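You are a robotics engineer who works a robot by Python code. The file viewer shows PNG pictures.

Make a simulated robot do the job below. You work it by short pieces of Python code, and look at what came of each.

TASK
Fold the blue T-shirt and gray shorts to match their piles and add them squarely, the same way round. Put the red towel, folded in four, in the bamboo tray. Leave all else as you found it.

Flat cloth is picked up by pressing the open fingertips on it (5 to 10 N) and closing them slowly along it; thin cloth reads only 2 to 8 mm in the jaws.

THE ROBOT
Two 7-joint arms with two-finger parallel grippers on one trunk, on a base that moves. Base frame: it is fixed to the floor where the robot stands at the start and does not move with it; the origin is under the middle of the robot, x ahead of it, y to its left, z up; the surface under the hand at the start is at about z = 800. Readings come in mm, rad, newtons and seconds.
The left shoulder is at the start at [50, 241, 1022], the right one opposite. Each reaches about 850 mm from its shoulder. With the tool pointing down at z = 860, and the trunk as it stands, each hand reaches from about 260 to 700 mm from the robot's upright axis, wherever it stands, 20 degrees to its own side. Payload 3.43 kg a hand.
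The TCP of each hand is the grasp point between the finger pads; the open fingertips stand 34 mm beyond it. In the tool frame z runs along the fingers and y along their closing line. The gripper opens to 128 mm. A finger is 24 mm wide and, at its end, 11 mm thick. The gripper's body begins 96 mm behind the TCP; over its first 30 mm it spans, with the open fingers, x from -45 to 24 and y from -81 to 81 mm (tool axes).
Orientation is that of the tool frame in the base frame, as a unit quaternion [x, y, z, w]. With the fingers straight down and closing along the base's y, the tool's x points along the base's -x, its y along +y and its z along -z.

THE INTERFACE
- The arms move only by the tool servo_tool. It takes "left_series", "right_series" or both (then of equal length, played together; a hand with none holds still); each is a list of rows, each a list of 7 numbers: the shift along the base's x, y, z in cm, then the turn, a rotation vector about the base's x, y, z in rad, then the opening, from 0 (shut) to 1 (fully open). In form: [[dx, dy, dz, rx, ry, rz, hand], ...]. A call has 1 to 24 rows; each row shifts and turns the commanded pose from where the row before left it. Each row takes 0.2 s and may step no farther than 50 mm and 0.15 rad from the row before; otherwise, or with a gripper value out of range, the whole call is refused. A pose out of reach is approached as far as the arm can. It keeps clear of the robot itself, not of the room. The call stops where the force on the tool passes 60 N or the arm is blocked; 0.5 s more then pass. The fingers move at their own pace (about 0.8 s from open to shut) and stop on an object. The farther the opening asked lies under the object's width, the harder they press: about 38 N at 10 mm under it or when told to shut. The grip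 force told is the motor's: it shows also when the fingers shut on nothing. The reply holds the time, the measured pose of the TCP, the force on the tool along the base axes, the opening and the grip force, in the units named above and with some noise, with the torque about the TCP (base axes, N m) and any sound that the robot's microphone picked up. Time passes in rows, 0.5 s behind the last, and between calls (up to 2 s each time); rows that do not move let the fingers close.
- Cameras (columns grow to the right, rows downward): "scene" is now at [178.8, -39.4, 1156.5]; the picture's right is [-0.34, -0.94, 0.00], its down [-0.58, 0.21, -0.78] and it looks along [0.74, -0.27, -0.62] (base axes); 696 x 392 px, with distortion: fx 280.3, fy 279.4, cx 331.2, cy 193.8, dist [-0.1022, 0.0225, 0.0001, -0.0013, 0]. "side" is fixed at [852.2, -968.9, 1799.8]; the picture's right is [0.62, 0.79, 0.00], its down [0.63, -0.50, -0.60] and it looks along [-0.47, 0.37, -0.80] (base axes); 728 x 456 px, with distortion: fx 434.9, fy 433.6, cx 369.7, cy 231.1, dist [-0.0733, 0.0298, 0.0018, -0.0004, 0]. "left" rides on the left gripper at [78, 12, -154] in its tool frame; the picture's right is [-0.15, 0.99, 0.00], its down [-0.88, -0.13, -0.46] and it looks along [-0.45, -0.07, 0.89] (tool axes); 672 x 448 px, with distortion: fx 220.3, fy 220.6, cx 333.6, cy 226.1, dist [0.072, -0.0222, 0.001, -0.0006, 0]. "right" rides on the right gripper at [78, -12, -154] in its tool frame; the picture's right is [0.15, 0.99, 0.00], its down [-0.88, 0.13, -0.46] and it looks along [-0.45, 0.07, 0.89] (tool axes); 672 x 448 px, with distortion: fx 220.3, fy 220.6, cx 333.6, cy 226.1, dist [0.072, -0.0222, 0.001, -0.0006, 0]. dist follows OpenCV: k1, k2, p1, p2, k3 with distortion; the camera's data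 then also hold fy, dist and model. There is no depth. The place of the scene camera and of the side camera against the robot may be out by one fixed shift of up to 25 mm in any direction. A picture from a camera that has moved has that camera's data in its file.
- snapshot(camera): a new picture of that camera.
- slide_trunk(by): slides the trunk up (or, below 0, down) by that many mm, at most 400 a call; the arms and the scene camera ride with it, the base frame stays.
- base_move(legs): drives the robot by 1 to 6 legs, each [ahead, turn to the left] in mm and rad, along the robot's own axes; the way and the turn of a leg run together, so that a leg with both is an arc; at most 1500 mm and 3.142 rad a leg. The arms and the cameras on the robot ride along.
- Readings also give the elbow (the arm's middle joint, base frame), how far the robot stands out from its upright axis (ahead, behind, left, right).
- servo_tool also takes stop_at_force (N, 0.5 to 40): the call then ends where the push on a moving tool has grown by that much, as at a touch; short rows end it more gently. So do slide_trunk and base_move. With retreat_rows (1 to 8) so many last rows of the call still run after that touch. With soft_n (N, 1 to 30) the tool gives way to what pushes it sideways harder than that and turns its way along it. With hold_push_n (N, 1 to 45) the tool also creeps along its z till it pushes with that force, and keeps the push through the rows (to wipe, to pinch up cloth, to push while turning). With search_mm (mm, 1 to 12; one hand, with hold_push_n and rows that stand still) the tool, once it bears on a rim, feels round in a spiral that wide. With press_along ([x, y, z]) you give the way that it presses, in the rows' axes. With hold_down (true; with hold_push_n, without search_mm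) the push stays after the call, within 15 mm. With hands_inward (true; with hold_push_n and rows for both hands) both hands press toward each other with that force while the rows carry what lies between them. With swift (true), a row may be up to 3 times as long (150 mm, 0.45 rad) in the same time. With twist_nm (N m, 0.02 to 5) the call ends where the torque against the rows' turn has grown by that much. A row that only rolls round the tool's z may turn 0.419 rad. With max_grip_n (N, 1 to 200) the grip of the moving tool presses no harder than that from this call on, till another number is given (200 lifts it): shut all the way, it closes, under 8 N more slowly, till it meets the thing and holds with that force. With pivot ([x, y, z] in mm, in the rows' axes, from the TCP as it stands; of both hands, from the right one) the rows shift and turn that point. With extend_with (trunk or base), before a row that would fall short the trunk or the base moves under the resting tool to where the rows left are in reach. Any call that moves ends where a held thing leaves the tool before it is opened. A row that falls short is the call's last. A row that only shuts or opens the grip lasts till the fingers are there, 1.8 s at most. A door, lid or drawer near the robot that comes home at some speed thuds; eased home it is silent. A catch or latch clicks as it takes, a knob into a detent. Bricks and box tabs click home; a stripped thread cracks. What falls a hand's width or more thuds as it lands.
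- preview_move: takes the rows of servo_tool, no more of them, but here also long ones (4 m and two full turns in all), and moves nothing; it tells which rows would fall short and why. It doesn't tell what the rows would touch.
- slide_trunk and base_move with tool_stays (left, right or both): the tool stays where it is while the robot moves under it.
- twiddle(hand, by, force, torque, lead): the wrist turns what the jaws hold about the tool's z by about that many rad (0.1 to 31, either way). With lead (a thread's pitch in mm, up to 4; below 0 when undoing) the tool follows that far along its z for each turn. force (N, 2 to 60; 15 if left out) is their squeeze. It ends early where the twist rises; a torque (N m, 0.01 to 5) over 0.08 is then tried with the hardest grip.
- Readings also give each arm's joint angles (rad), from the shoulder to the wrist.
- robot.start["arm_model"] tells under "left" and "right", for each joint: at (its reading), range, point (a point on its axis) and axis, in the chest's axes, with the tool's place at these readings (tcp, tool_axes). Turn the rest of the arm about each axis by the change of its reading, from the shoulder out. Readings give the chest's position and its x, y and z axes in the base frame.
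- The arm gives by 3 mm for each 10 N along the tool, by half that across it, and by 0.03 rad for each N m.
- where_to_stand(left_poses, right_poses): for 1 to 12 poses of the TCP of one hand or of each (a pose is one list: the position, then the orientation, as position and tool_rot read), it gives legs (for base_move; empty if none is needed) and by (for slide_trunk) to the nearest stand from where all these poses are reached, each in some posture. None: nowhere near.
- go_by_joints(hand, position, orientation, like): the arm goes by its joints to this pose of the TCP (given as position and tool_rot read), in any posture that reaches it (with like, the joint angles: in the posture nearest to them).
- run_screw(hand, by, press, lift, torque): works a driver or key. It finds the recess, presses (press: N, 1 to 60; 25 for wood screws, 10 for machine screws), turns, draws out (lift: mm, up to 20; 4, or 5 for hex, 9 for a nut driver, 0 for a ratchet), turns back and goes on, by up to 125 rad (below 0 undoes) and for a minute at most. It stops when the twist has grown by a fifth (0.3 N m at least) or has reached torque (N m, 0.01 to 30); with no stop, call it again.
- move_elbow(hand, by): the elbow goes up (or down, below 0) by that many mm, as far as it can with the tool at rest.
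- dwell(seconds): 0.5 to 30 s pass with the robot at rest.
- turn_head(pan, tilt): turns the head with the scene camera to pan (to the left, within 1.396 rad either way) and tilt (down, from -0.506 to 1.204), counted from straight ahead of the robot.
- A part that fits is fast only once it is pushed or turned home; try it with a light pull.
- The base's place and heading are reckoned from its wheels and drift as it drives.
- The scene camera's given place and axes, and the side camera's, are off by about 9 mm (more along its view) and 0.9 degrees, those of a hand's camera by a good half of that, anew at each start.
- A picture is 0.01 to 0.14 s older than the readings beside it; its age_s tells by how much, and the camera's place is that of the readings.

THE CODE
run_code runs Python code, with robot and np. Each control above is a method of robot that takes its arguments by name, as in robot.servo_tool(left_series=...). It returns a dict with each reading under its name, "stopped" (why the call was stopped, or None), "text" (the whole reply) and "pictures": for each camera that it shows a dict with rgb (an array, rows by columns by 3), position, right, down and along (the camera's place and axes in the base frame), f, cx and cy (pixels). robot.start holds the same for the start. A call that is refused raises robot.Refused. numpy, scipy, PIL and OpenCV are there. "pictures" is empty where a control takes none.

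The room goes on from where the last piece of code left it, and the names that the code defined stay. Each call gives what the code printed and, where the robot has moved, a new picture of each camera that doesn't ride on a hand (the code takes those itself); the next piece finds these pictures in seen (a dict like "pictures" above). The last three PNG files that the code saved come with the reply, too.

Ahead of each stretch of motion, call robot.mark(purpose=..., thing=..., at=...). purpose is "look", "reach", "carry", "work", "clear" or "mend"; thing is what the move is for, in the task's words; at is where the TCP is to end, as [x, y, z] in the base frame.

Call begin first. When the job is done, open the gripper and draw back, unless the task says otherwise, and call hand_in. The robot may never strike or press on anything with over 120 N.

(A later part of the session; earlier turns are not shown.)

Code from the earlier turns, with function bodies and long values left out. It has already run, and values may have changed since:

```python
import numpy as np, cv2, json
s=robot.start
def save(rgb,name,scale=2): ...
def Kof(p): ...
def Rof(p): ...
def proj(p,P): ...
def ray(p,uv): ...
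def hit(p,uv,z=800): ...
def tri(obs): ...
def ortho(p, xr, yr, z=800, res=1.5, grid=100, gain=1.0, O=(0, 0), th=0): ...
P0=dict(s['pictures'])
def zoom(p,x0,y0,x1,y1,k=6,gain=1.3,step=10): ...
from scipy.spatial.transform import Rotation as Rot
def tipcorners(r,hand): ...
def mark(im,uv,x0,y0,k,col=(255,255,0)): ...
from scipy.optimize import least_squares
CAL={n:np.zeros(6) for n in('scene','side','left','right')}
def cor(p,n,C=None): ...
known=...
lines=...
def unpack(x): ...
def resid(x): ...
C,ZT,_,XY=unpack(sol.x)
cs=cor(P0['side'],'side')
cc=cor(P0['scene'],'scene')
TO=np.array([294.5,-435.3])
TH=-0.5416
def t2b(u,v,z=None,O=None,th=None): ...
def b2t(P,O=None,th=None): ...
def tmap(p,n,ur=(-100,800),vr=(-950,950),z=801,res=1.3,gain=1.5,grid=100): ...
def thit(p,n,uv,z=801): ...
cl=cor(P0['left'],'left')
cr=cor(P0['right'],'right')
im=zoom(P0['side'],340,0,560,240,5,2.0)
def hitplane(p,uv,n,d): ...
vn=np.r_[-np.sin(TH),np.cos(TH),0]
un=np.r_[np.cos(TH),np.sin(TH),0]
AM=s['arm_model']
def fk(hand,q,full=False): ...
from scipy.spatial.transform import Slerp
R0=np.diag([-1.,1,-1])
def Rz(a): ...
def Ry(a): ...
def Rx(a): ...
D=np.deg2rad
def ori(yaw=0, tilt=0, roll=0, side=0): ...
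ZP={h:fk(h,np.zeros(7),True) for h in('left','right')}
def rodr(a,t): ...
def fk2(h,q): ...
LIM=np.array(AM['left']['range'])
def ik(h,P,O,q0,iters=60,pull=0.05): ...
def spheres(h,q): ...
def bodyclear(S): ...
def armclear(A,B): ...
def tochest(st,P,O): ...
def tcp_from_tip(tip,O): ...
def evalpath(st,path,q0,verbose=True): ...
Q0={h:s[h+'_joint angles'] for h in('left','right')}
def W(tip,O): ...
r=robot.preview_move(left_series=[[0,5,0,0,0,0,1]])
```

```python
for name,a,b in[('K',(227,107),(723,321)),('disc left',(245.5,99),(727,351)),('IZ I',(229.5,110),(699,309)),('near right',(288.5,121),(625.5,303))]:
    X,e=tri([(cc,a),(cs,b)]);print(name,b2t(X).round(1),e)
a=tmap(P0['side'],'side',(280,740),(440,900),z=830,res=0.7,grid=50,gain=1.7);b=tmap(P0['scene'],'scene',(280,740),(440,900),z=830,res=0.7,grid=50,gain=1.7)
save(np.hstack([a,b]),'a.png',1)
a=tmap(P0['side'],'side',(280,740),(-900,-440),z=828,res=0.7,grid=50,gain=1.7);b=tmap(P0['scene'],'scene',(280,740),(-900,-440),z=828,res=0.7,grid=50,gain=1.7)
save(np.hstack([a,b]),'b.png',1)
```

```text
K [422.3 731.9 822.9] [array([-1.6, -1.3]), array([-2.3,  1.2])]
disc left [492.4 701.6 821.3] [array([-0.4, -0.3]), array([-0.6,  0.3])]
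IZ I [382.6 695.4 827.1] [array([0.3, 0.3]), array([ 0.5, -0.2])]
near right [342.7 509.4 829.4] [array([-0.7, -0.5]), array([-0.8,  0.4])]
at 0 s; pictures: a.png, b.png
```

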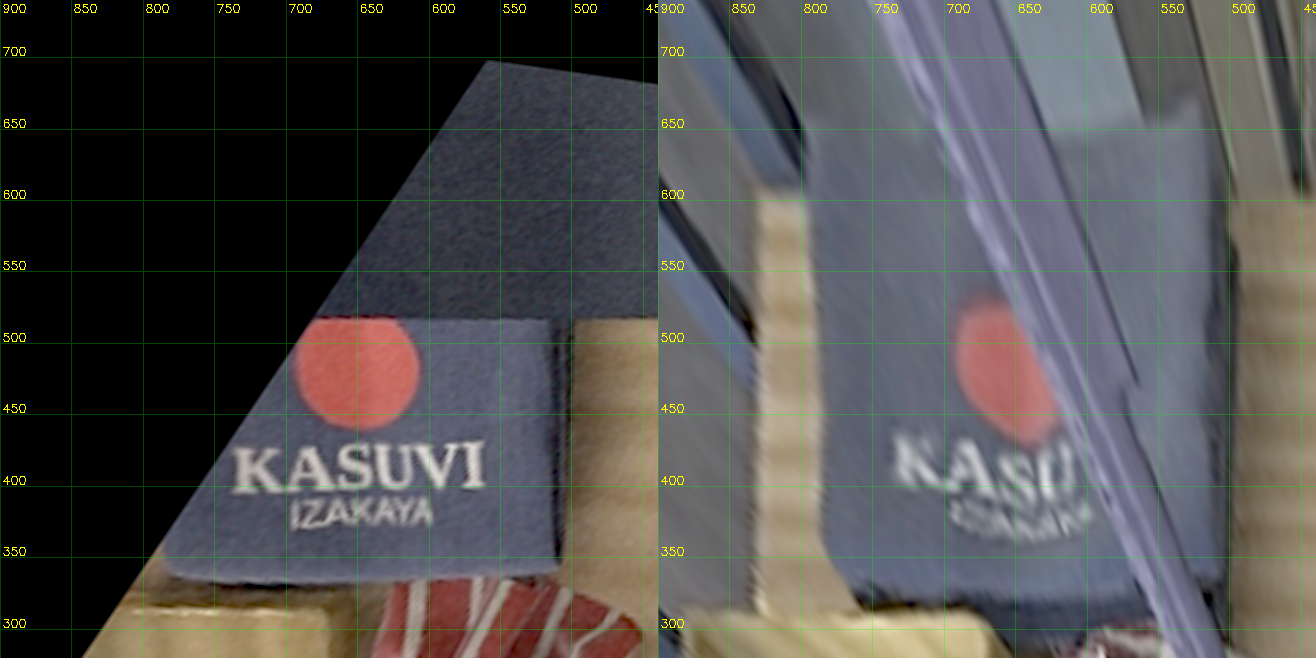

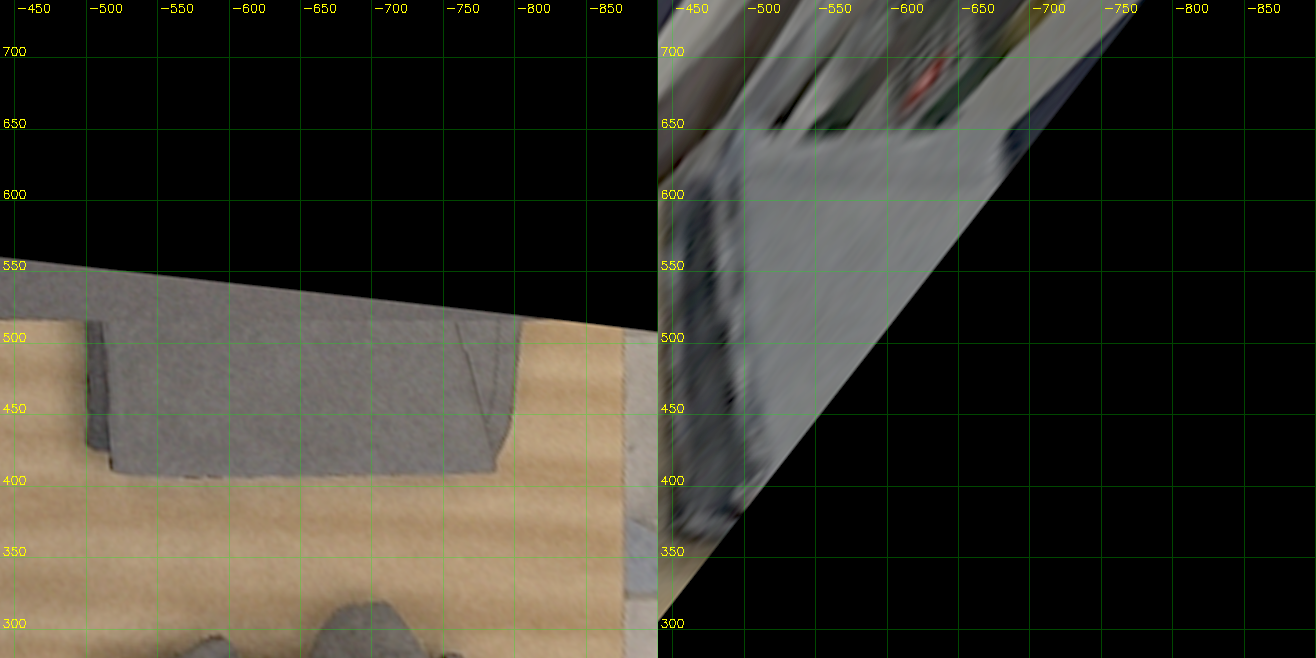

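```python
def wrap(a): return (a+np.pi)%(2*np.pi)-np.pi
ST=dict(s)
def upd(r,show=True):
    for k,v in r.items():
        if k not in('pictures',): ST[k]=v
    if show: status(r)
    return r
def Rt(): return Rz(TH)
def pose(h):
    return b2t(ST[h+'_position']),Rt().T@Rot.from_quat(ST[h+'_tool_rot']).as_matrix()
def tip(h):
    P,O=pose(h);return P+34*O[:,2]
def stance():
    x,y,a=ST['robot x, y, heading'];uv=b2t([x,y]);return (uv[0],uv[1],np.rad2deg(wrap(a-TH)),ST['chest position'][2])
def status(r=None):
    if r is not None:
        if r.get('stopped'): print('STOPPED:',r['stopped'])
        extra=[l for l in r['text'].split('\n') if l.split(':')[0] not in s]
        if extra: print('TEXT:',extra)
    for h in('left','right'):
        P,O=pose(h)
        print(h[0],'tip',tip(h).round(1),'z',O[:,2].round(2),'y',O[:,1].round(2),'F',(Rt().T@np.array(ST[h+'_wrist_force'])).round(1),'w',ST[h+'_gripper_width'],'g',ST[h+'_finger_force'],'q',np.round(ST[h+'_joint angles'],2),'el',b2t(ST[h+'_elbow']).round())
    print('stance',np.round(stance(),1),'t',ST['clock'],'out',ST['stands out'])
def mk(purpose,thing,at): robot.mark(purpose=purpose,thing=thing,at=[float(x) for x in t2b(*at)])
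def snap(n): return robot.snapshot(camera=n)['pictures'][n]
tgt=t2b(-240,-6);x,y,a=ST['robot x, y, heading'];d=tgt-[x,y];b=np.arctan2(d[1],d[0])
legs=[[0,wrap(b-a)],[float(np.linalg.norm(d)),0],[0,wrap(TH-b)]];print(legs)
mk('reach','blue T-shirt',(200,-20,1027))
r=upd(robot.base_move(legs=legs))
r=upd(robot.turn_head(pan=0,tilt=0.68),False)
```

```text
[[0, np.float64(-1.3045243161900377)], [326.48439410909566, 0], [0, np.float64(0.759924316190038)]]
l tip [2.028e+02 5.000e-01 9.936e+02] z [-0. -0. -1.] y [-0.02  1.   -0.  ] F [-0.1  0.6 -0.4] w 128.1 g 0.0 q [ 2.23  0.08 -1.73  1.21  2.22 -1.71  1.12] el [  56.  257. 1210.]
r tip [ 141.1 -334.1  948.8] z [ 0. -0. -1.] y [-0.02  1.   -0.  ] F [-0.6  2.5  1. ] w 128.1 g 0.1 q [-0.24  2.15  0.56  1.89 -0.96  1.62 -2.57] el [-117. -487. 1192.]
stance [-233.5    2.6    1.4 1022.4] t 7.6 out [490.0, 280.0, 310.0, 570.0]
at 9 s; pictures: scene, side
```

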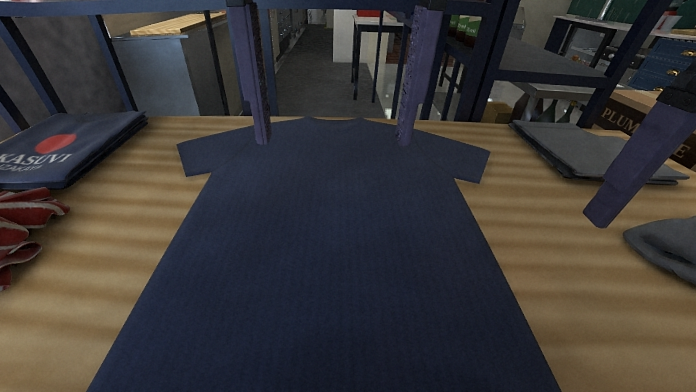

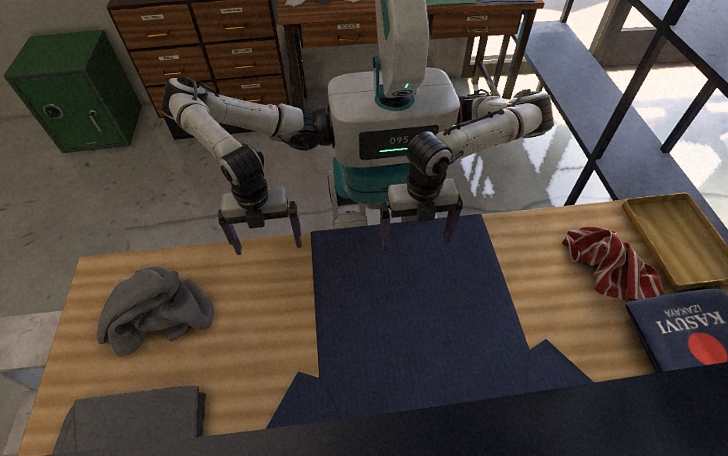

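```python
P1={n:snap(n) for n in('scene','side','left','right')};S1=dict(ST)
T1={h:tipcorners(S1,h) for h in('left','right')};TT=np.r_[T1['left'],T1['right']]
im=zoom(P1['scene'],160,100,510,200,4,1.8); mark(im,proj(cor(P1['scene'],'scene'),TT),160,100,4)
im2=zoom(P1['side'],205,200,485,270,5,1.8); mark(im2,proj(cor(P1['side'],'side'),TT),205,200,5)
im3=zoom(P1['scene'],346,170,696,260,4,1.8); mark(im3,proj(cor(P1['scene'],'scene'),TT),346,170,4)
save(np.vstack([im,im2,im3]),'a.png',1)
save(zoom(P1['left'],0,0,672,448,2,1.6,20),'b.png',1);save(zoom(P1['right'],0,0,672,448,2,1.9,20),'c.png',1)
```

```text
at 9 s; pictures: a.png, b.png, c.png
```

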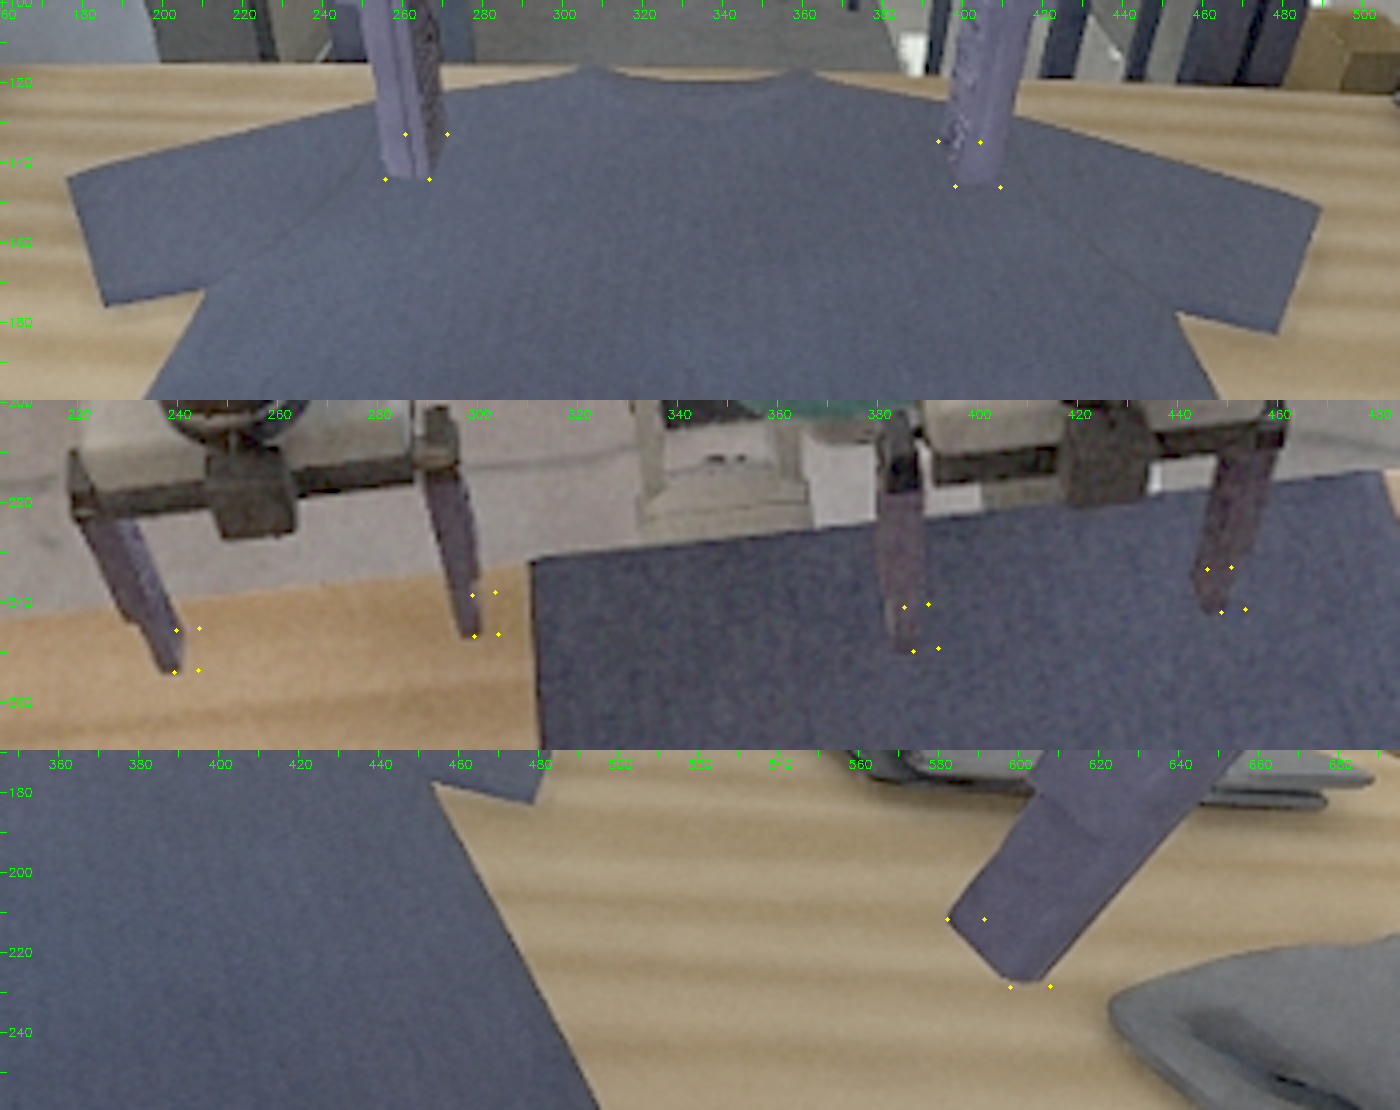

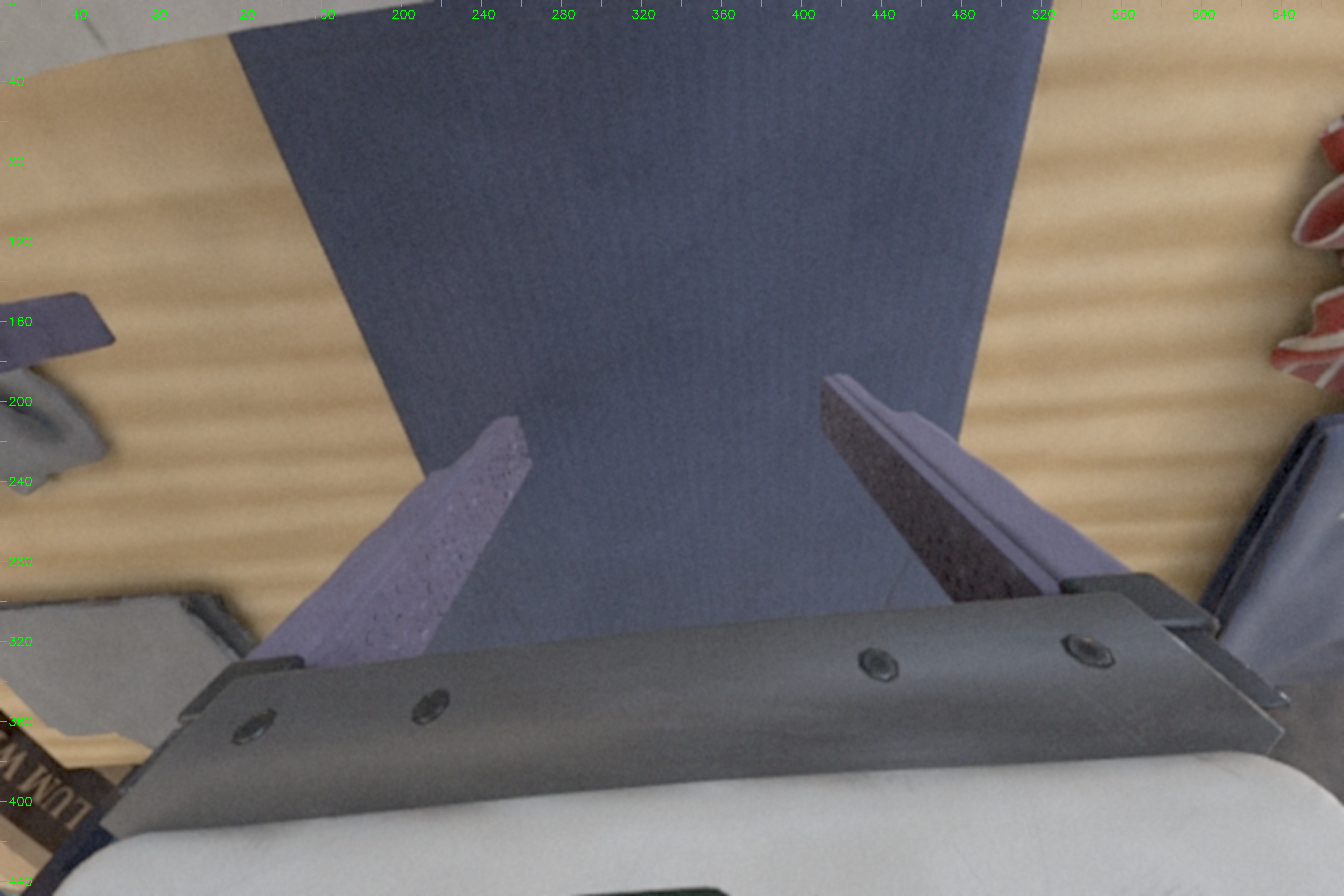

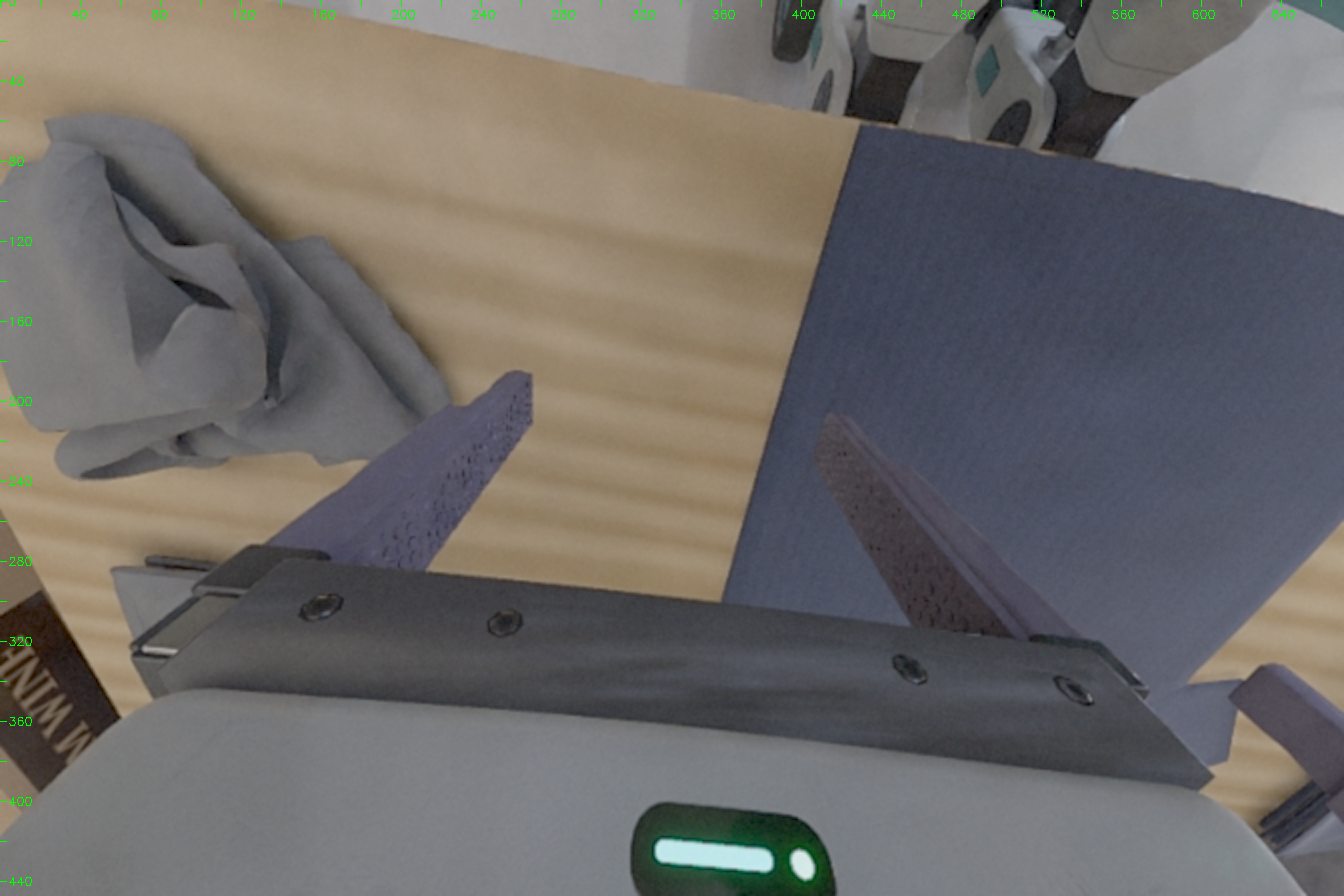

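```python
def move_cam(p,e,c):
    # true = Rz(e2)*(p-c)+c+e01
    q=dict(p);Rm=Rz(e[2]);c3=np.r_[c,0]
    q['position']=Rm@(np.asarray(p['position'])-c3)+c3+np.r_[e[:2],0]
    for k in('right','down','along'): q[k]=Rm@np.asarray(p[k])
    return q
def move_pt(P,e,c): c3=np.r_[c,0];return Rz(e[2])@(P-c3)+c3+np.r_[e[:2],0]
c1=np.array(S1['robot x, y, heading'][:2])
L1,R1=T1['left'],T1['right']
known1=[('scene',L1[0],(266.5,144.25)),('scene',L1[2],(255.25,143.5)),('scene',L1[4],(399,145.5)),('scene',L1[6],(409.25,144.75)),
('scene',R1[3],(582.25,211.5)),('scene',R1[2],(598.5,228)),('scene',R1[0],(607,227.2)),
('side',(R1[5]+R1[7])/2,(238.9,254.3)),('side',(R1[1]+R1[3])/2,(298.5,247.1)),('side',(L1[5]+L1[7])/2,(385.1,250.3)),('side',(L1[1]+L1[3])/2,(447.1,242.1))]
PT0={'HL':[('scene',(384.75,244)),('side',(480.6,213.8)),('left',(201.8,167.7)),('right',(407.1,209.7))],
'AL':[('scene',(391.5,129.25)),('side',(529.1,349.3))],'SL':[('scene',(372.75,130)),('side',(545.5,338.3))],
'AR':[('scene',(579.75,153)),('side',(318.9,377.3))],'SR':[('scene',(602,158.5)),('side',(297.7,371))],'HR':[('side',(310.3,231.2))],
'TL':[('scene',(350,109.75))],'TR':[('scene',(604.75,139.75))],'NL':[],'NR':[]}
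PT1={'TL':[('scene',(176,144)),('right',(613.5,379))],'SL':[('scene',(186,176)),('right',(620.5,339.5))],'AL':[('scene',(210.75,172)),('right',(592.5,341.5))],'AR':[('scene',(453.75,177.5))],'SR':[('scene',(479.25,183))],'TR':[('scene',(490.25,151.25))],
'NL':[('scene',(307.75,115.5))],'NR':[('scene',(360.75,116.75))],'HR':[('left',(114,16.5)),('right',(430,62.5))]}
lines1=[('HL','AL','scene',(195.25,199.5)),('HL','AL','scene',(86,391)),('HR','AR','scene',(560,391)),('HR','AR','scene',(464.25,199.5)),
('HL','HR','left',(214.5,-0.3)),('HL','AL','left',(524.5,0)),('HL','AL','left',(479,219.5)),('HR','AR','left',(213,236.5)),('HL','HR','right',(671,106)),('HR','AR','right',(360.5,300)),('HL','AL','right',(671,260.5))]
names=list(PT0)
init=dict(XY);init.update(TL=t2b(526,373),TR=t2b(526,-385),NL=t2b(690,80),NR=t2b(690,-90))
def unpack(x):
    C={n:x[6*i:6*i+6] for i,n in enumerate(('scene','side','left','right'))};C['shift']=x[24:27]
    return C,x[27],x[28:31],dict(zip(names,x[31:].reshape(-1,2)))
def resid(x):
    C,z,e,XY=unpack(x);cam={n:cor(P0[n],n,C) for n in P0};r=[]
    cam1={n:(move_cam(cor(P1[n],n,C),e,c1) if n!='side' else cam[n]) for n in P1}
    for n,P,uv in known: r+=list((proj(cam[n],P)-uv)/(1.5 if n in('scene','side') else 3))
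    for n,P,uv in known1: r+=list((proj(cam1[n],move_pt(P,e,c1))-uv)/1.5)
    for cm,PT,ln in((cam,PT0,lines),(cam1,PT1,lines1)):
        for k,o in PT.items():
            for n,uv in o: r+=list((proj(cm[n],np.r_[XY[k],z])-uv)/0.6)
        for a,b,n,uv in ln:
            h=hit(cm[n],uv,z)[0,:2];d=XY[b]-XY[a];d/=np.linalg.norm(d);ee=h-XY[a];r.append((d[0]*ee[1]-d[1]*ee[0])/2)
    for n in('scene','side'): r+=list(C[n][:3]/np.array([4,4,7]))+list(C[n][3:]/0.009)
    for n in('left','right'): r+=list(C[n][:3]/np.array([2.5,2.5,4]))+list(C[n][3:]/0.005)
    r+=list(C['shift']/14);r.append((z-802)/5);r+=list(e/[15,15,0.03])
    return np.array(r)
sol=least_squares(resid,np.r_[np.concatenate([CAL[n] for n in('scene','side','left','right','shift')]),802,0,0,0,np.array([init[n] for n in names]).ravel()],loss='soft_l1',x_scale='jac')
C,ZT,e,XY=unpack(sol.x);np.set_printoptions(suppress=True,linewidth=200);print({k:v.round(3) for k,v in C.items()},ZT,e);print(resid(sol.x).round(1))
CAL.update(C)
cs=cor(P0['side'],'side');cc=cor(P0['scene'],'scene')
A=hit(cs,[(79,256.6)],ZT-2)[0,:2];B=hit(cc,[(58.5,189.75)],ZT-2)[0,:2]
d=XY['HL']+XY['AL']-XY['HR']-XY['AR'];print('len',np.linalg.norm(B-A),np.arctan2(-(B-A)[0],(B-A)[1]),np.arctan2(-d[0],d[1]))
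THw=np.arctan2(-d[0],d[1]);TOw=(XY['HL']+XY['HR'])/2+6*np.array([-np.sin(THw),np.cos(THw)])
print({k:b2t(v,TOw,THw).round(1) for k,v in XY.items()},b2t([A,B],TOw,THw))
TH=THw-e[2];TO=Rz(-e[2])[:2,:2]@(TOw-e[:2]-c1)+c1
status()
save(tmap(P1['scene'],'scene',z=ZT),'a.png',1)
```

```text
{'scene': array([ 2.685,  1.49 , 14.57 ,  0.005, -0.006,  0.012]), 'side': array([-0.719, -2.836,  0.036,  0.   ,  0.   , -0.005]), 'left': array([-0.856, -1.515,  9.739,  0.002, -0.003,  0.006]), 'right': array([-1.125,  0.203,  3.185, -0.002,  0.015, -0.002]), 'shift': array([-11.311,  -3.784, -17.037])} 801.7709322796953 [-3.60153425 -4.54230805 -0.00628532]
[ 0.  -0.3 -0.6  0.7  0.4 -1.  -0.4 -0.2  0.5 -0.5 -0.2 -0.1 -0.5 -0.5  1.4  0.1 -0.8  0.2 -1.  -0.5 -0.7  0.  -0.2  0.4 -0.5 -0.4 -0.8  0.2 -0.4 -0.7  0.1 -0.6  0.3 -0.4 -0.5 -0.2 -0.5  0.2 -0.1
 -0.2 -0.2  0.1  0.5 -0.2  0.5  0.3 -0.3  0.1  0.2  0.8 -0.3 -0.1 -0.5  0.1  0.4  0.6 -0.1 -0.4  0.  -0.3  0.4 -0.4  0.1  0.   0.1 -0.   0.1  0.1 -0.1 -0.9 -0.1  0.1  0.8  0.  -0.  -0.9  1.1  0.2
  0.8  1.2 -0.  -0.6 -0.  -0.9 -0.4  0.4 -0.4  0.3  0.2  0.4  0.1 -0.4  0.  -0.5 -0.1 -0.7 -0.   0.6 -1.4 -1.  -0.5 -0.1  0.4 -0.5  1.2 -0.5  0.3 -0.9  0.6 -0.5 -1.1  1.5 -0.5  0.4  0.4 -0.6 -0.5
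 -0.1  0.6  0.   0.3  0.   0.  -0.  -0.  -0.1  0.5  0.3 -0.7 -0.3 -0.1 -0.1  0.9 -0.5 -0.1 -0.3  1.1 -0.9 -0.  -0.2  0.7  0.4  2.1  0.5 -0.6  1.4 -0.2 -0.7  0.   0.   0.  -0.6 -0.3 -0.6  2.4  0.4
 -0.6  1.3 -0.4  0.1  0.8 -0.4  3.1 -0.4 -0.8 -0.3 -1.2 -0.  -0.2 -0.3 -0.2]
len 1796.971441685881 -0.5438135929409026 -0.544091378205694
{'HL': array([  0.1, 241.2]), 'AL': array([414.2, 242.4]), 'SL': array([396.5, 291.3]), 'AR': array([ 414.5, -254.3]), 'SR': array([ 395.7, -302.2]), 'HR': array([  -0.1, -253.2]), 'TL': array([524.8, 373.1]), 'TR': array([ 527. , -383.6]), 'NL': array([700.4,  68.9]), 'NR': array([699.9, -81.1])} [[   0.30742663 -901.00318421]
 [  -0.19174555  895.96818814]]
l tip [204.1  -7.2 993.6] z [-0. -0. -1.] y [-0.02  1.   -0.  ] F [-0.3  0.7 -0.5] w 128.1 g 0.1 q [ 2.23  0.08 -1.73  1.21  2.22 -1.71  1.12] el [  58.  250. 1210.]
r tip [ 141.1 -341.3  948.8] z [ 0.  0. -1.] y [-0.01  1.    0.  ] F [-0.5  2.5  1. ] w 128.1 g 0.2 q [-0.24  2.15  0.56  1.89 -0.96  1.62 -2.57] el [-117. -493. 1192.]
stance [-232.2   -3.5    1.1 1022.4] t 8.8 out [480.0, 280.0, 310.0, 570.0]
at 9 s; pictures: a.png
```

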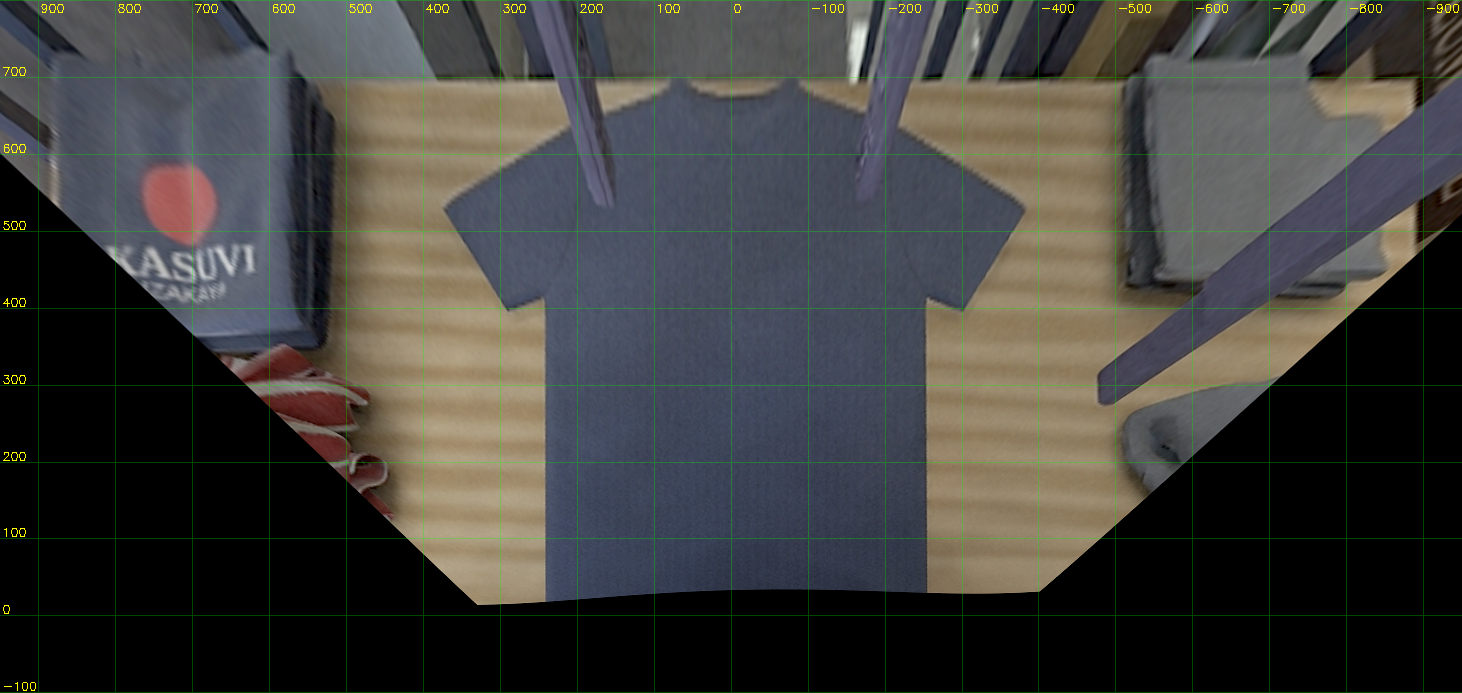

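```python
from scipy.interpolate import PchipInterpolator, CubicSpline
from scipy.spatial.transform import RotationSpline
def K(tipp,O,w=None): return (np.array(tipp,float),np.array(O),w)
def cur(h): return (tip(h),pose(h)[1],None)
OPEN={'left':128.,'right':128.}
def build(paths,vmax=40,wmax=0.13,start=None,smooth=True,ease=True,nmin=1,dw=30):
    """paths: hand -> list of K(tip,O,opening mm); same number of keys per hand. Returns hand -> list of (TCP,O,w) per row, incl. start"""
    n=len(next(iter(paths.values())))+1;raw={}
    for h,ks in paths.items():
        k0=(start or {}).get(h) or cur(h);ks=[k0]+list(ks);w=[OPEN[h] if k0[2] is None else k0[2]]
        for k in ks[1:]: w.append(w[-1] if k[2] is None else k[2])
        raw[h]=(np.array([k[0] for k in ks]),Rot.from_matrix(np.array([k[1] for k in ks])),np.array(w,float))
    seg=np.max([np.maximum(np.linalg.norm(np.diff(P,axis=0),axis=1)/vmax,(R[1:]*R[:-1].inv()).magnitude()/wmax) for P,R,w in raw.values()],axis=0)
    tk=np.r_[0,np.cumsum(np.maximum(seg,0.3))];tt=np.linspace(0,tk[-1],600);F={}
    for h,(P,R,w) in raw.items():
        fp=PchipInterpolator(tk,P) if smooth and n>2 else (lambda t,P=P:np.stack([np.interp(t,tk,P[:,i]) for i in range(3)],-1))
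        F[h]=(fp,Slerp(tk,R),(lambda t,w=w:np.interp(t,tk,w)))
    def ev(h,t):
        t=np.clip(t,0,tk[-1]);O=F[h][1](t).as_matrix();return F[h][0](t)-34*O[:,:,2],O,F[h][2](t)
    c=np.zeros(len(tt)-1)
    for h in F:
        P,O,w=ev(h,tt);R=Rot.from_matrix(O)
        c=np.maximum(c,np.maximum(np.maximum(np.linalg.norm(np.diff(P,axis=0),axis=1)/vmax,(R[1:]*R[:-1].inv()).magnitude()/wmax),np.abs(np.diff(w))/dw))
    C_=np.r_[0,np.cumsum(c+1e-9)];N=max(nmin,int(np.ceil(C_[-1]+(1.0 if ease else 0))))
    wt=np.ones(N)
    if ease and N>=3: wt[0]=wt[-1]=0.5
    ts=np.interp(np.r_[0,np.cumsum(wt)]/wt.sum()*C_[-1],C_,tt)
    return {h:list(zip(*ev(h,ts))) for h in F}
def torows(seq):
    rows=[]
    for (P0_,O0,_),(P1_,O1,w) in zip(seq[:-1],seq[1:]):
        d=Rt()@(P1_-P0_)/10;rv=Rt()@Rot.from_matrix(O1@O0.T).as_rotvec()
        rows.append([float(x) for x in np.r_[d,rv,np.clip(w/128,0,1)]])
    return rows
def preview(paths,start=None,**kw):
    # coarse rows straight through the keys
    a={}
    for h,ks in paths.items():
        seq=[(k[0]-34*k[1][:,2],k[1],OPEN[h]) for k in [cur(h)]+list(ks)]
        a[h+'_series']=torows(seq)
    r=robot.preview_move(**a);print(r['text']);return r
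def go(paths,show=True,opts=None,**kw):
    seqs=build(paths,**kw);rows={h:torows(q) for h,q in seqs.items()};N=len(next(iter(rows.values())))
    nc=int(np.ceil(N/24));b=np.linspace(0,N,nc+1).round().astype(int)
    for i,j in zip(b[:-1],b[1:]):
        r=robot.servo_tool(**{h+'_series':rw[i:j] for h,rw in rows.items()},**(opts or {}));upd(r,False)
        for h in rows: OPEN[h]=rows[h][j-1][6]*128
        if r['stopped']: break
    if show: print('rows',N);status(r)
    elif r['stopped']: print('STOPPED',r['stopped'])
    return r
def simulate(paths,st=None,q0=None,every=3,**kw):
    seqs=build(paths,**kw);N=len(next(iter(seqs.values())));st=st or stance()
    q={h:np.array((q0 or {}).get(h,ST[h+'_joint angles'])) for h in('left','right')}
    for i in range(N):
        row=[];S={}
        for h in q:
            ep=er=0
            if h in seqs:
                P,O=tochest(st,*seqs[h][i][:2]);q[h],ep,er=ik(h,P,O,q[h],iters=22)
            S[h]=spheres(h,q[h]);el=Rz(D(st[2]))@S[h][4,:3]+[st[0],st[1],st[3]]
            row.append(f"{h[0]} e={ep:.0f}/{er:.2f} q={np.round(q[h],1)} el={el.round()} body={bodyclear(S[h]):.0f}")
        if i%every==0 or i==N-1: print(i,' | '.join(row),f"arms={armclear(S['left'],S['right']):.0f}")
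    return q
pl={'left':[K((380,250,930),ori(3,25)),K((525,336,812),ori(0,38)),K((525,133,990),ori(-10,48)),K((525,-48,815),ori(-20,52))],
    'right':[K((70,0,900),ori(45,0,90)),K((36,228,805),ori(90,0,180)),K((58,133,895),ori(90,30,180)),K((58,38,815),ori(90,60,180))]}
preview(pl);simulate(pl);
```

```text
right hand would fall short: row 1, 2, 3, 4 (row 1: joint 2 at its end (1 is at the shoulder); short by 96.0 mm and 0.209 rad; another posture of the arm reaches the last pose; with extend_with the robot looks for a place from which the rows are in reach)
0 l e=0/0.00 q=[ 2.2  0.1 -1.7  1.2  2.2 -1.7  1.1] el=[  63.  252. 1206.] body=87 | r e=0/0.00 q=[-0.2  2.1  0.6  1.9 -1.   1.6 -2.6] el=[-114. -497. 1191.] body=205 arms=177
3 l e=0/0.00 q=[ 2.2  0.3 -1.7  1.4  2.  -1.7  1.1] el=[  57.  326. 1193.] body=122 | r e=0/0.00 q=[-0.3  2.3  0.7  2.  -0.8  1.5 -2.1] el=[ -93. -458. 1230.] body=142 arms=183
6 l e=0/0.00 q=[ 2.1  0.6 -1.7  1.5  1.8 -1.6  0.9] el=[  44.  389. 1166.] body=152 | r e=2/0.01 q=[-0.5  2.5  1.   2.1 -0.8  1.4 -1.5] el=[ -33. -403. 1247.] body=78 arms=192
9 l e=0/0.00 q=[ 2.   0.7 -1.7  1.5  1.6 -1.4  0.8] el=[  36.  427. 1130.] body=172 | r e=69/0.26 q=[-1.   2.5  1.5  2.  -1.   1.5 -0.8] el=[  47. -399. 1170.] body=87 arms=233
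12 l e=0/0.00 q=[ 1.9  0.7 -1.7  1.3  1.5 -1.3  0.7] el=[  45.  433. 1091.] body=177 | r e=178/0.56 q=[-1.1  2.5  1.5  2.  -1.1  1.4 -0.2] el=[  61. -399. 1146.] body=142 arms=269
15 l e=0/0.00 q=[ 1.7  0.7 -1.6  1.1  1.4 -1.   0.5] el=[  67.  417. 1046.] body=172 | r e=295/0.81 q=[-1.1  2.5  1.5  1.9 -1.2  1.3  0.3] el=[  66. -399. 1137.] body=161 arms=309
18 l e=0/0.00 q=[ 1.6  0.7 -1.6  1.1  1.3 -1.   0.4] el=[  66.  419. 1035.] body=173 | r e=292/0.76 q=[-1.1  2.5  1.5  2.  -1.3  1.2  0.5] el=[  66. -399. 1137.] body=153 arms=305
21 l e=0/0.00 q=[ 1.7  0.6 -1.5  1.1  1.3 -1.1  0.5] el=[  80.  392. 1067.] body=162 | r e=212/0.55 q=[-1.1  2.5  1.5  2.  -1.3  1.1  0.4] el=[  66. -399. 1137.] body=135 arms=231
24 l e=0/0.00 q=[ 1.8  0.4 -1.5  1.1  1.2 -1.1  0.6] el=[  98.  341. 1090.] body=140 | r e=108/0.29 q=[-1.1  2.5  1.5  2.1 -1.3  0.9  0.3] el=[  66. -399. 1137.] body=110 arms=175
27 l e=0/0.00 q=[ 1.7  0.2 -1.5  1.1  1.1 -1.   0.7] el=[ 116.  296. 1058.] body=123 | r e=0/0.00 q=[-1.1  2.5  1.2  2.4 -1.5  0.4  0.2] el=[  59. -407. 1140.] body=64 arms=184
30 l e=0/0.00 q=[ 1.5  0.1 -1.5  1.   0.9 -0.8  0.8] el=[ 123.  254. 1003.] body=107 | r e=0/0.00 q=[-1.1  2.4  0.8  2.4 -1.7  0.   0.1] el=[  39. -447. 1114.] body=63 arms=185
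31 l e=0/0.00 q=[ 1.5  0.1 -1.5  1.   0.9 -0.8  0.8] el=[122. 246. 992.] body=103 | r e=0/0.00 q=[-1.1  2.4  0.7  2.4 -1.7 -0.  -0. ] el=[  38. -448. 1112.] body=63 arms=183
at 9 s; pictures: scene, side
```

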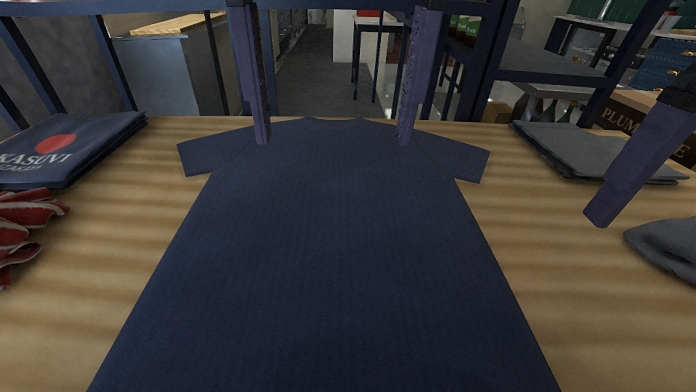

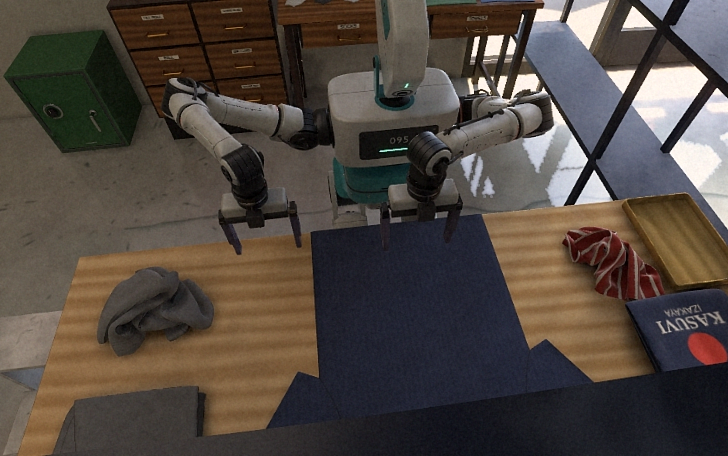

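```python
def ikt(h,k,q0,st=None):
    P,O=tochest(st or stance(),k[0]-34*k[1][:,2],k[1]);return ik(h,P,O,q0,iters=120)
kr=K((60,110,900),ori(75,0,180),45)
qr,ep,er=ikt('right',kr,[1.9,0.1,-1.7,1.6,-1.2,1.5,0.5]);print(qr.round(2),ep,er)
kl=K((500,336,850),ori(0,36),45)
ql,ep,er=ikt('left',kl,ST['left_joint angles']);print(ql.round(2),ep,er)
pl={'left':[K((525,336,812),ori(0,38)),K((525,133,990),ori(-10,48)),K((525,-48,815),ori(-20,52))],
    'right':[K((36,228,805),ori(90,0,180)),K((58,133,895),ori(90,30,180)),K((58,38,815),ori(90,60,180))]}
simulate(pl,start={'left':kl,'right':kr},q0={'left':ql,'right':qr},every=2);
```

```text
[ 2.14 -0.09 -1.6   1.61 -1.    1.47  0.38] 1.9065862296939058e-13 1.5875795863865296e-16
[ 1.64  0.71 -1.54  1.11  1.33 -1.08  0.44] 2.5421149729252077e-13 1.7239187313465796e-16
0 l e=0/0.00 q=[ 1.6  0.7 -1.5  1.1  1.3 -1.1  0.4] el=[  57.  430. 1039.] body=178 | r e=0/0.00 q=[ 2.1 -0.1 -1.6  1.6 -1.   1.5  0.4] el=[  79. -189. 1188.] body=54 arms=137
2 l e=0/0.00 q=[ 1.6  0.7 -1.5  1.1  1.3 -1.1  0.4] el=[  62.  425. 1028.] body=176 | r e=0/0.00 q=[ 2.1 -0.2 -1.6  1.5 -1.1  1.4  0.3] el=[  78. -143. 1168.] body=42 arms=83
4 l e=0/0.00 q=[ 1.5  0.7 -1.5  1.   1.3 -1.   0.4] el=[  68.  416. 1016.] body=172 | r e=41/0.09 q=[ 2.  -0.4 -1.7  1.3 -1.2  1.4  0.2] el=[  82. -107. 1125.] body=33 arms=53
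6 l e=0/0.00 q=[ 1.6  0.7 -1.5  1.1  1.2 -1.   0.4] el=[  67.  418. 1022.] body=173 | r e=0/0.00 q=[ 1.9 -0.3 -1.6  1.5 -1.3  1.3  0.2] el=[  92. -119. 1115.] body=41 arms=34
8 l e=0/0.00 q=[ 1.6  0.6 -1.4  1.1  1.2 -1.1  0.5] el=[  76.  402. 1044.] body=167 | r e=0/0.00 q=[ 1.9 -0.1 -1.6  1.7 -1.3  1.2  0.3] el=[ 107. -175. 1126.] body=59 arms=68
10 l e=0/0.00 q=[ 1.7  0.5 -1.4  1.1  1.2 -1.1  0.5] el=[  89.  375. 1066.] body=155 | r e=0/0.00 q=[ 1.9  0.  -1.5  1.9 -1.3  1.2  0.3] el=[ 114. -232. 1129.] body=63 arms=99
12 l e=0/0.00 q=[ 1.8  0.4 -1.4  1.1  1.2 -1.2  0.6] el=[ 102.  339. 1079.] body=139 | r e=0/0.00 q=[ 1.9  0.3 -1.5  2.1 -1.4  1.1  0.3] el=[ 113. -306. 1112.] body=63 arms=140
14 l e=0/0.00 q=[ 1.7  0.3 -1.4  1.1  1.1 -1.1  0.6] el=[ 113.  307. 1062.] body=128 | r e=0/0.00 q=[ 1.7  0.6 -1.5  2.3 -1.5  0.9  0.2] el=[  95. -388. 1062.] body=65 arms=173
16 l e=0/0.00 q=[ 1.6  0.2 -1.4  1.1  1.  -1.   0.7] el=[ 120.  282. 1031.] body=118 | r e=0/0.00 q=[ 1.5  0.8 -1.5  2.4 -1.7  0.7  0.1] el=[  58. -446. 1013.] body=64 arms=190
18 l e=0/0.00 q=[ 1.5  0.1 -1.5  1.   0.9 -0.9  0.8] el=[122. 254. 995.] body=106 | r e=0/0.00 q=[ 1.3  1.  -1.6  2.4 -1.7  0.5 -0.2] el=[  14. -484.  977.] body=63 arms=184
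19 l e=0/0.00 q=[ 1.4  0.1 -1.5  1.   0.8 -0.8  0.8] el=[121. 246. 985.] body=102 | r e=0/0.00 q=[ 1.3  1.  -1.6  2.4 -1.6  0.5 -0.3] el=[   3. -491.  970.] body=63 arms=182
at 9 s; pictures: none, as the robot has not moved
```

```python
mk('reach','blue T-shirt',(504,336,839))
go({'left':[K((370,230,930),ori(0,22),70),K((515,336,835),ori(0,38),46)]},vmax=46)
def byjoints(h,k,like):
    P=k[0]-34*k[1][:,2];r=robot.go_by_joints(hand=h,position=[float(x) for x in t2b(*P)],orientation=[float(x) for x in Rot.from_matrix(Rt()@k[1]).as_quat()],like=[float(x) for x in like]);return upd(r)
kr=K((70,120,900),ori(80,12,180))
qr,ep,er=ikt('right',kr,[1.9,0.1,-1.6,1.6,-1.2,1.5,0.4]);print(qr.round(2),ep,er)
mk('reach','blue T-shirt',(36,220,838))
byjoints('right',kr,qr)
pl_=snap('left');pr_=snap('right')
save(zoom(pl_,0,0,672,448,2,1.5,20),'a.png',1);save(zoom(pr_,0,0,672,448,2,1.8,20),'b.png',1)
```

```text
rows 12
TEXT: ["left joints allow a turn about the tool's z of: [3.316, -2.443]"]
l tip [514.9 336.5 834.7] z [ 0.62  0.   -0.79] y [-0.  1.  0.] F [-1.2 -2.6  0.1] w 45.1 g 0.1 q [ 1.79  0.65 -1.92  1.06  1.54 -0.85  0.47] el [  60.  419. 1072.]
r tip [ 141.3 -341.4  948.7] z [ 0.  0. -1.] y [-0.01  1.    0.  ] F [-0.8  1.5  0.6] w 128.1 g 0.0 q [-0.24  2.15  0.56  1.89 -0.96  1.62 -2.57] el [-117. -493. 1193.]
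stance [-232.2   -3.5    1.1 1022.8] t 11.9 out [770.0, 280.0, 480.0, 570.0]
[ 2.05  0.05 -1.53  1.78 -1.16  1.33  0.37] 1.6633378991627446e-13 7.875988004915492e-16
l tip [514.8 336.1 834.8] z [ 0.62  0.   -0.79] y [-0.  1.  0.] F [-0.2 -2.2 -1.6] w 45.1 g 0.0 q [ 1.81  0.65 -1.96  1.06  1.57 -0.84  0.47] el [  61.  418. 1075.]
r tip [ 69.8 119.8 899.6] z [ 0.03  0.2  -0.98] y [ 0.98 -0.18 -0.  ] F [-0.5  0.7  0.6] w 128.1 g 0.0 q [ 2.03  0.06 -1.52  1.78 -1.18  1.36  0.36] el [  96. -233. 1161.]
stance [-232.2   -3.5    1.1 1022.3] t 16.7 out [770.0, 280.0, 480.0, 300.0]
at 17 s; pictures: scene, side, a.png, b.png
```

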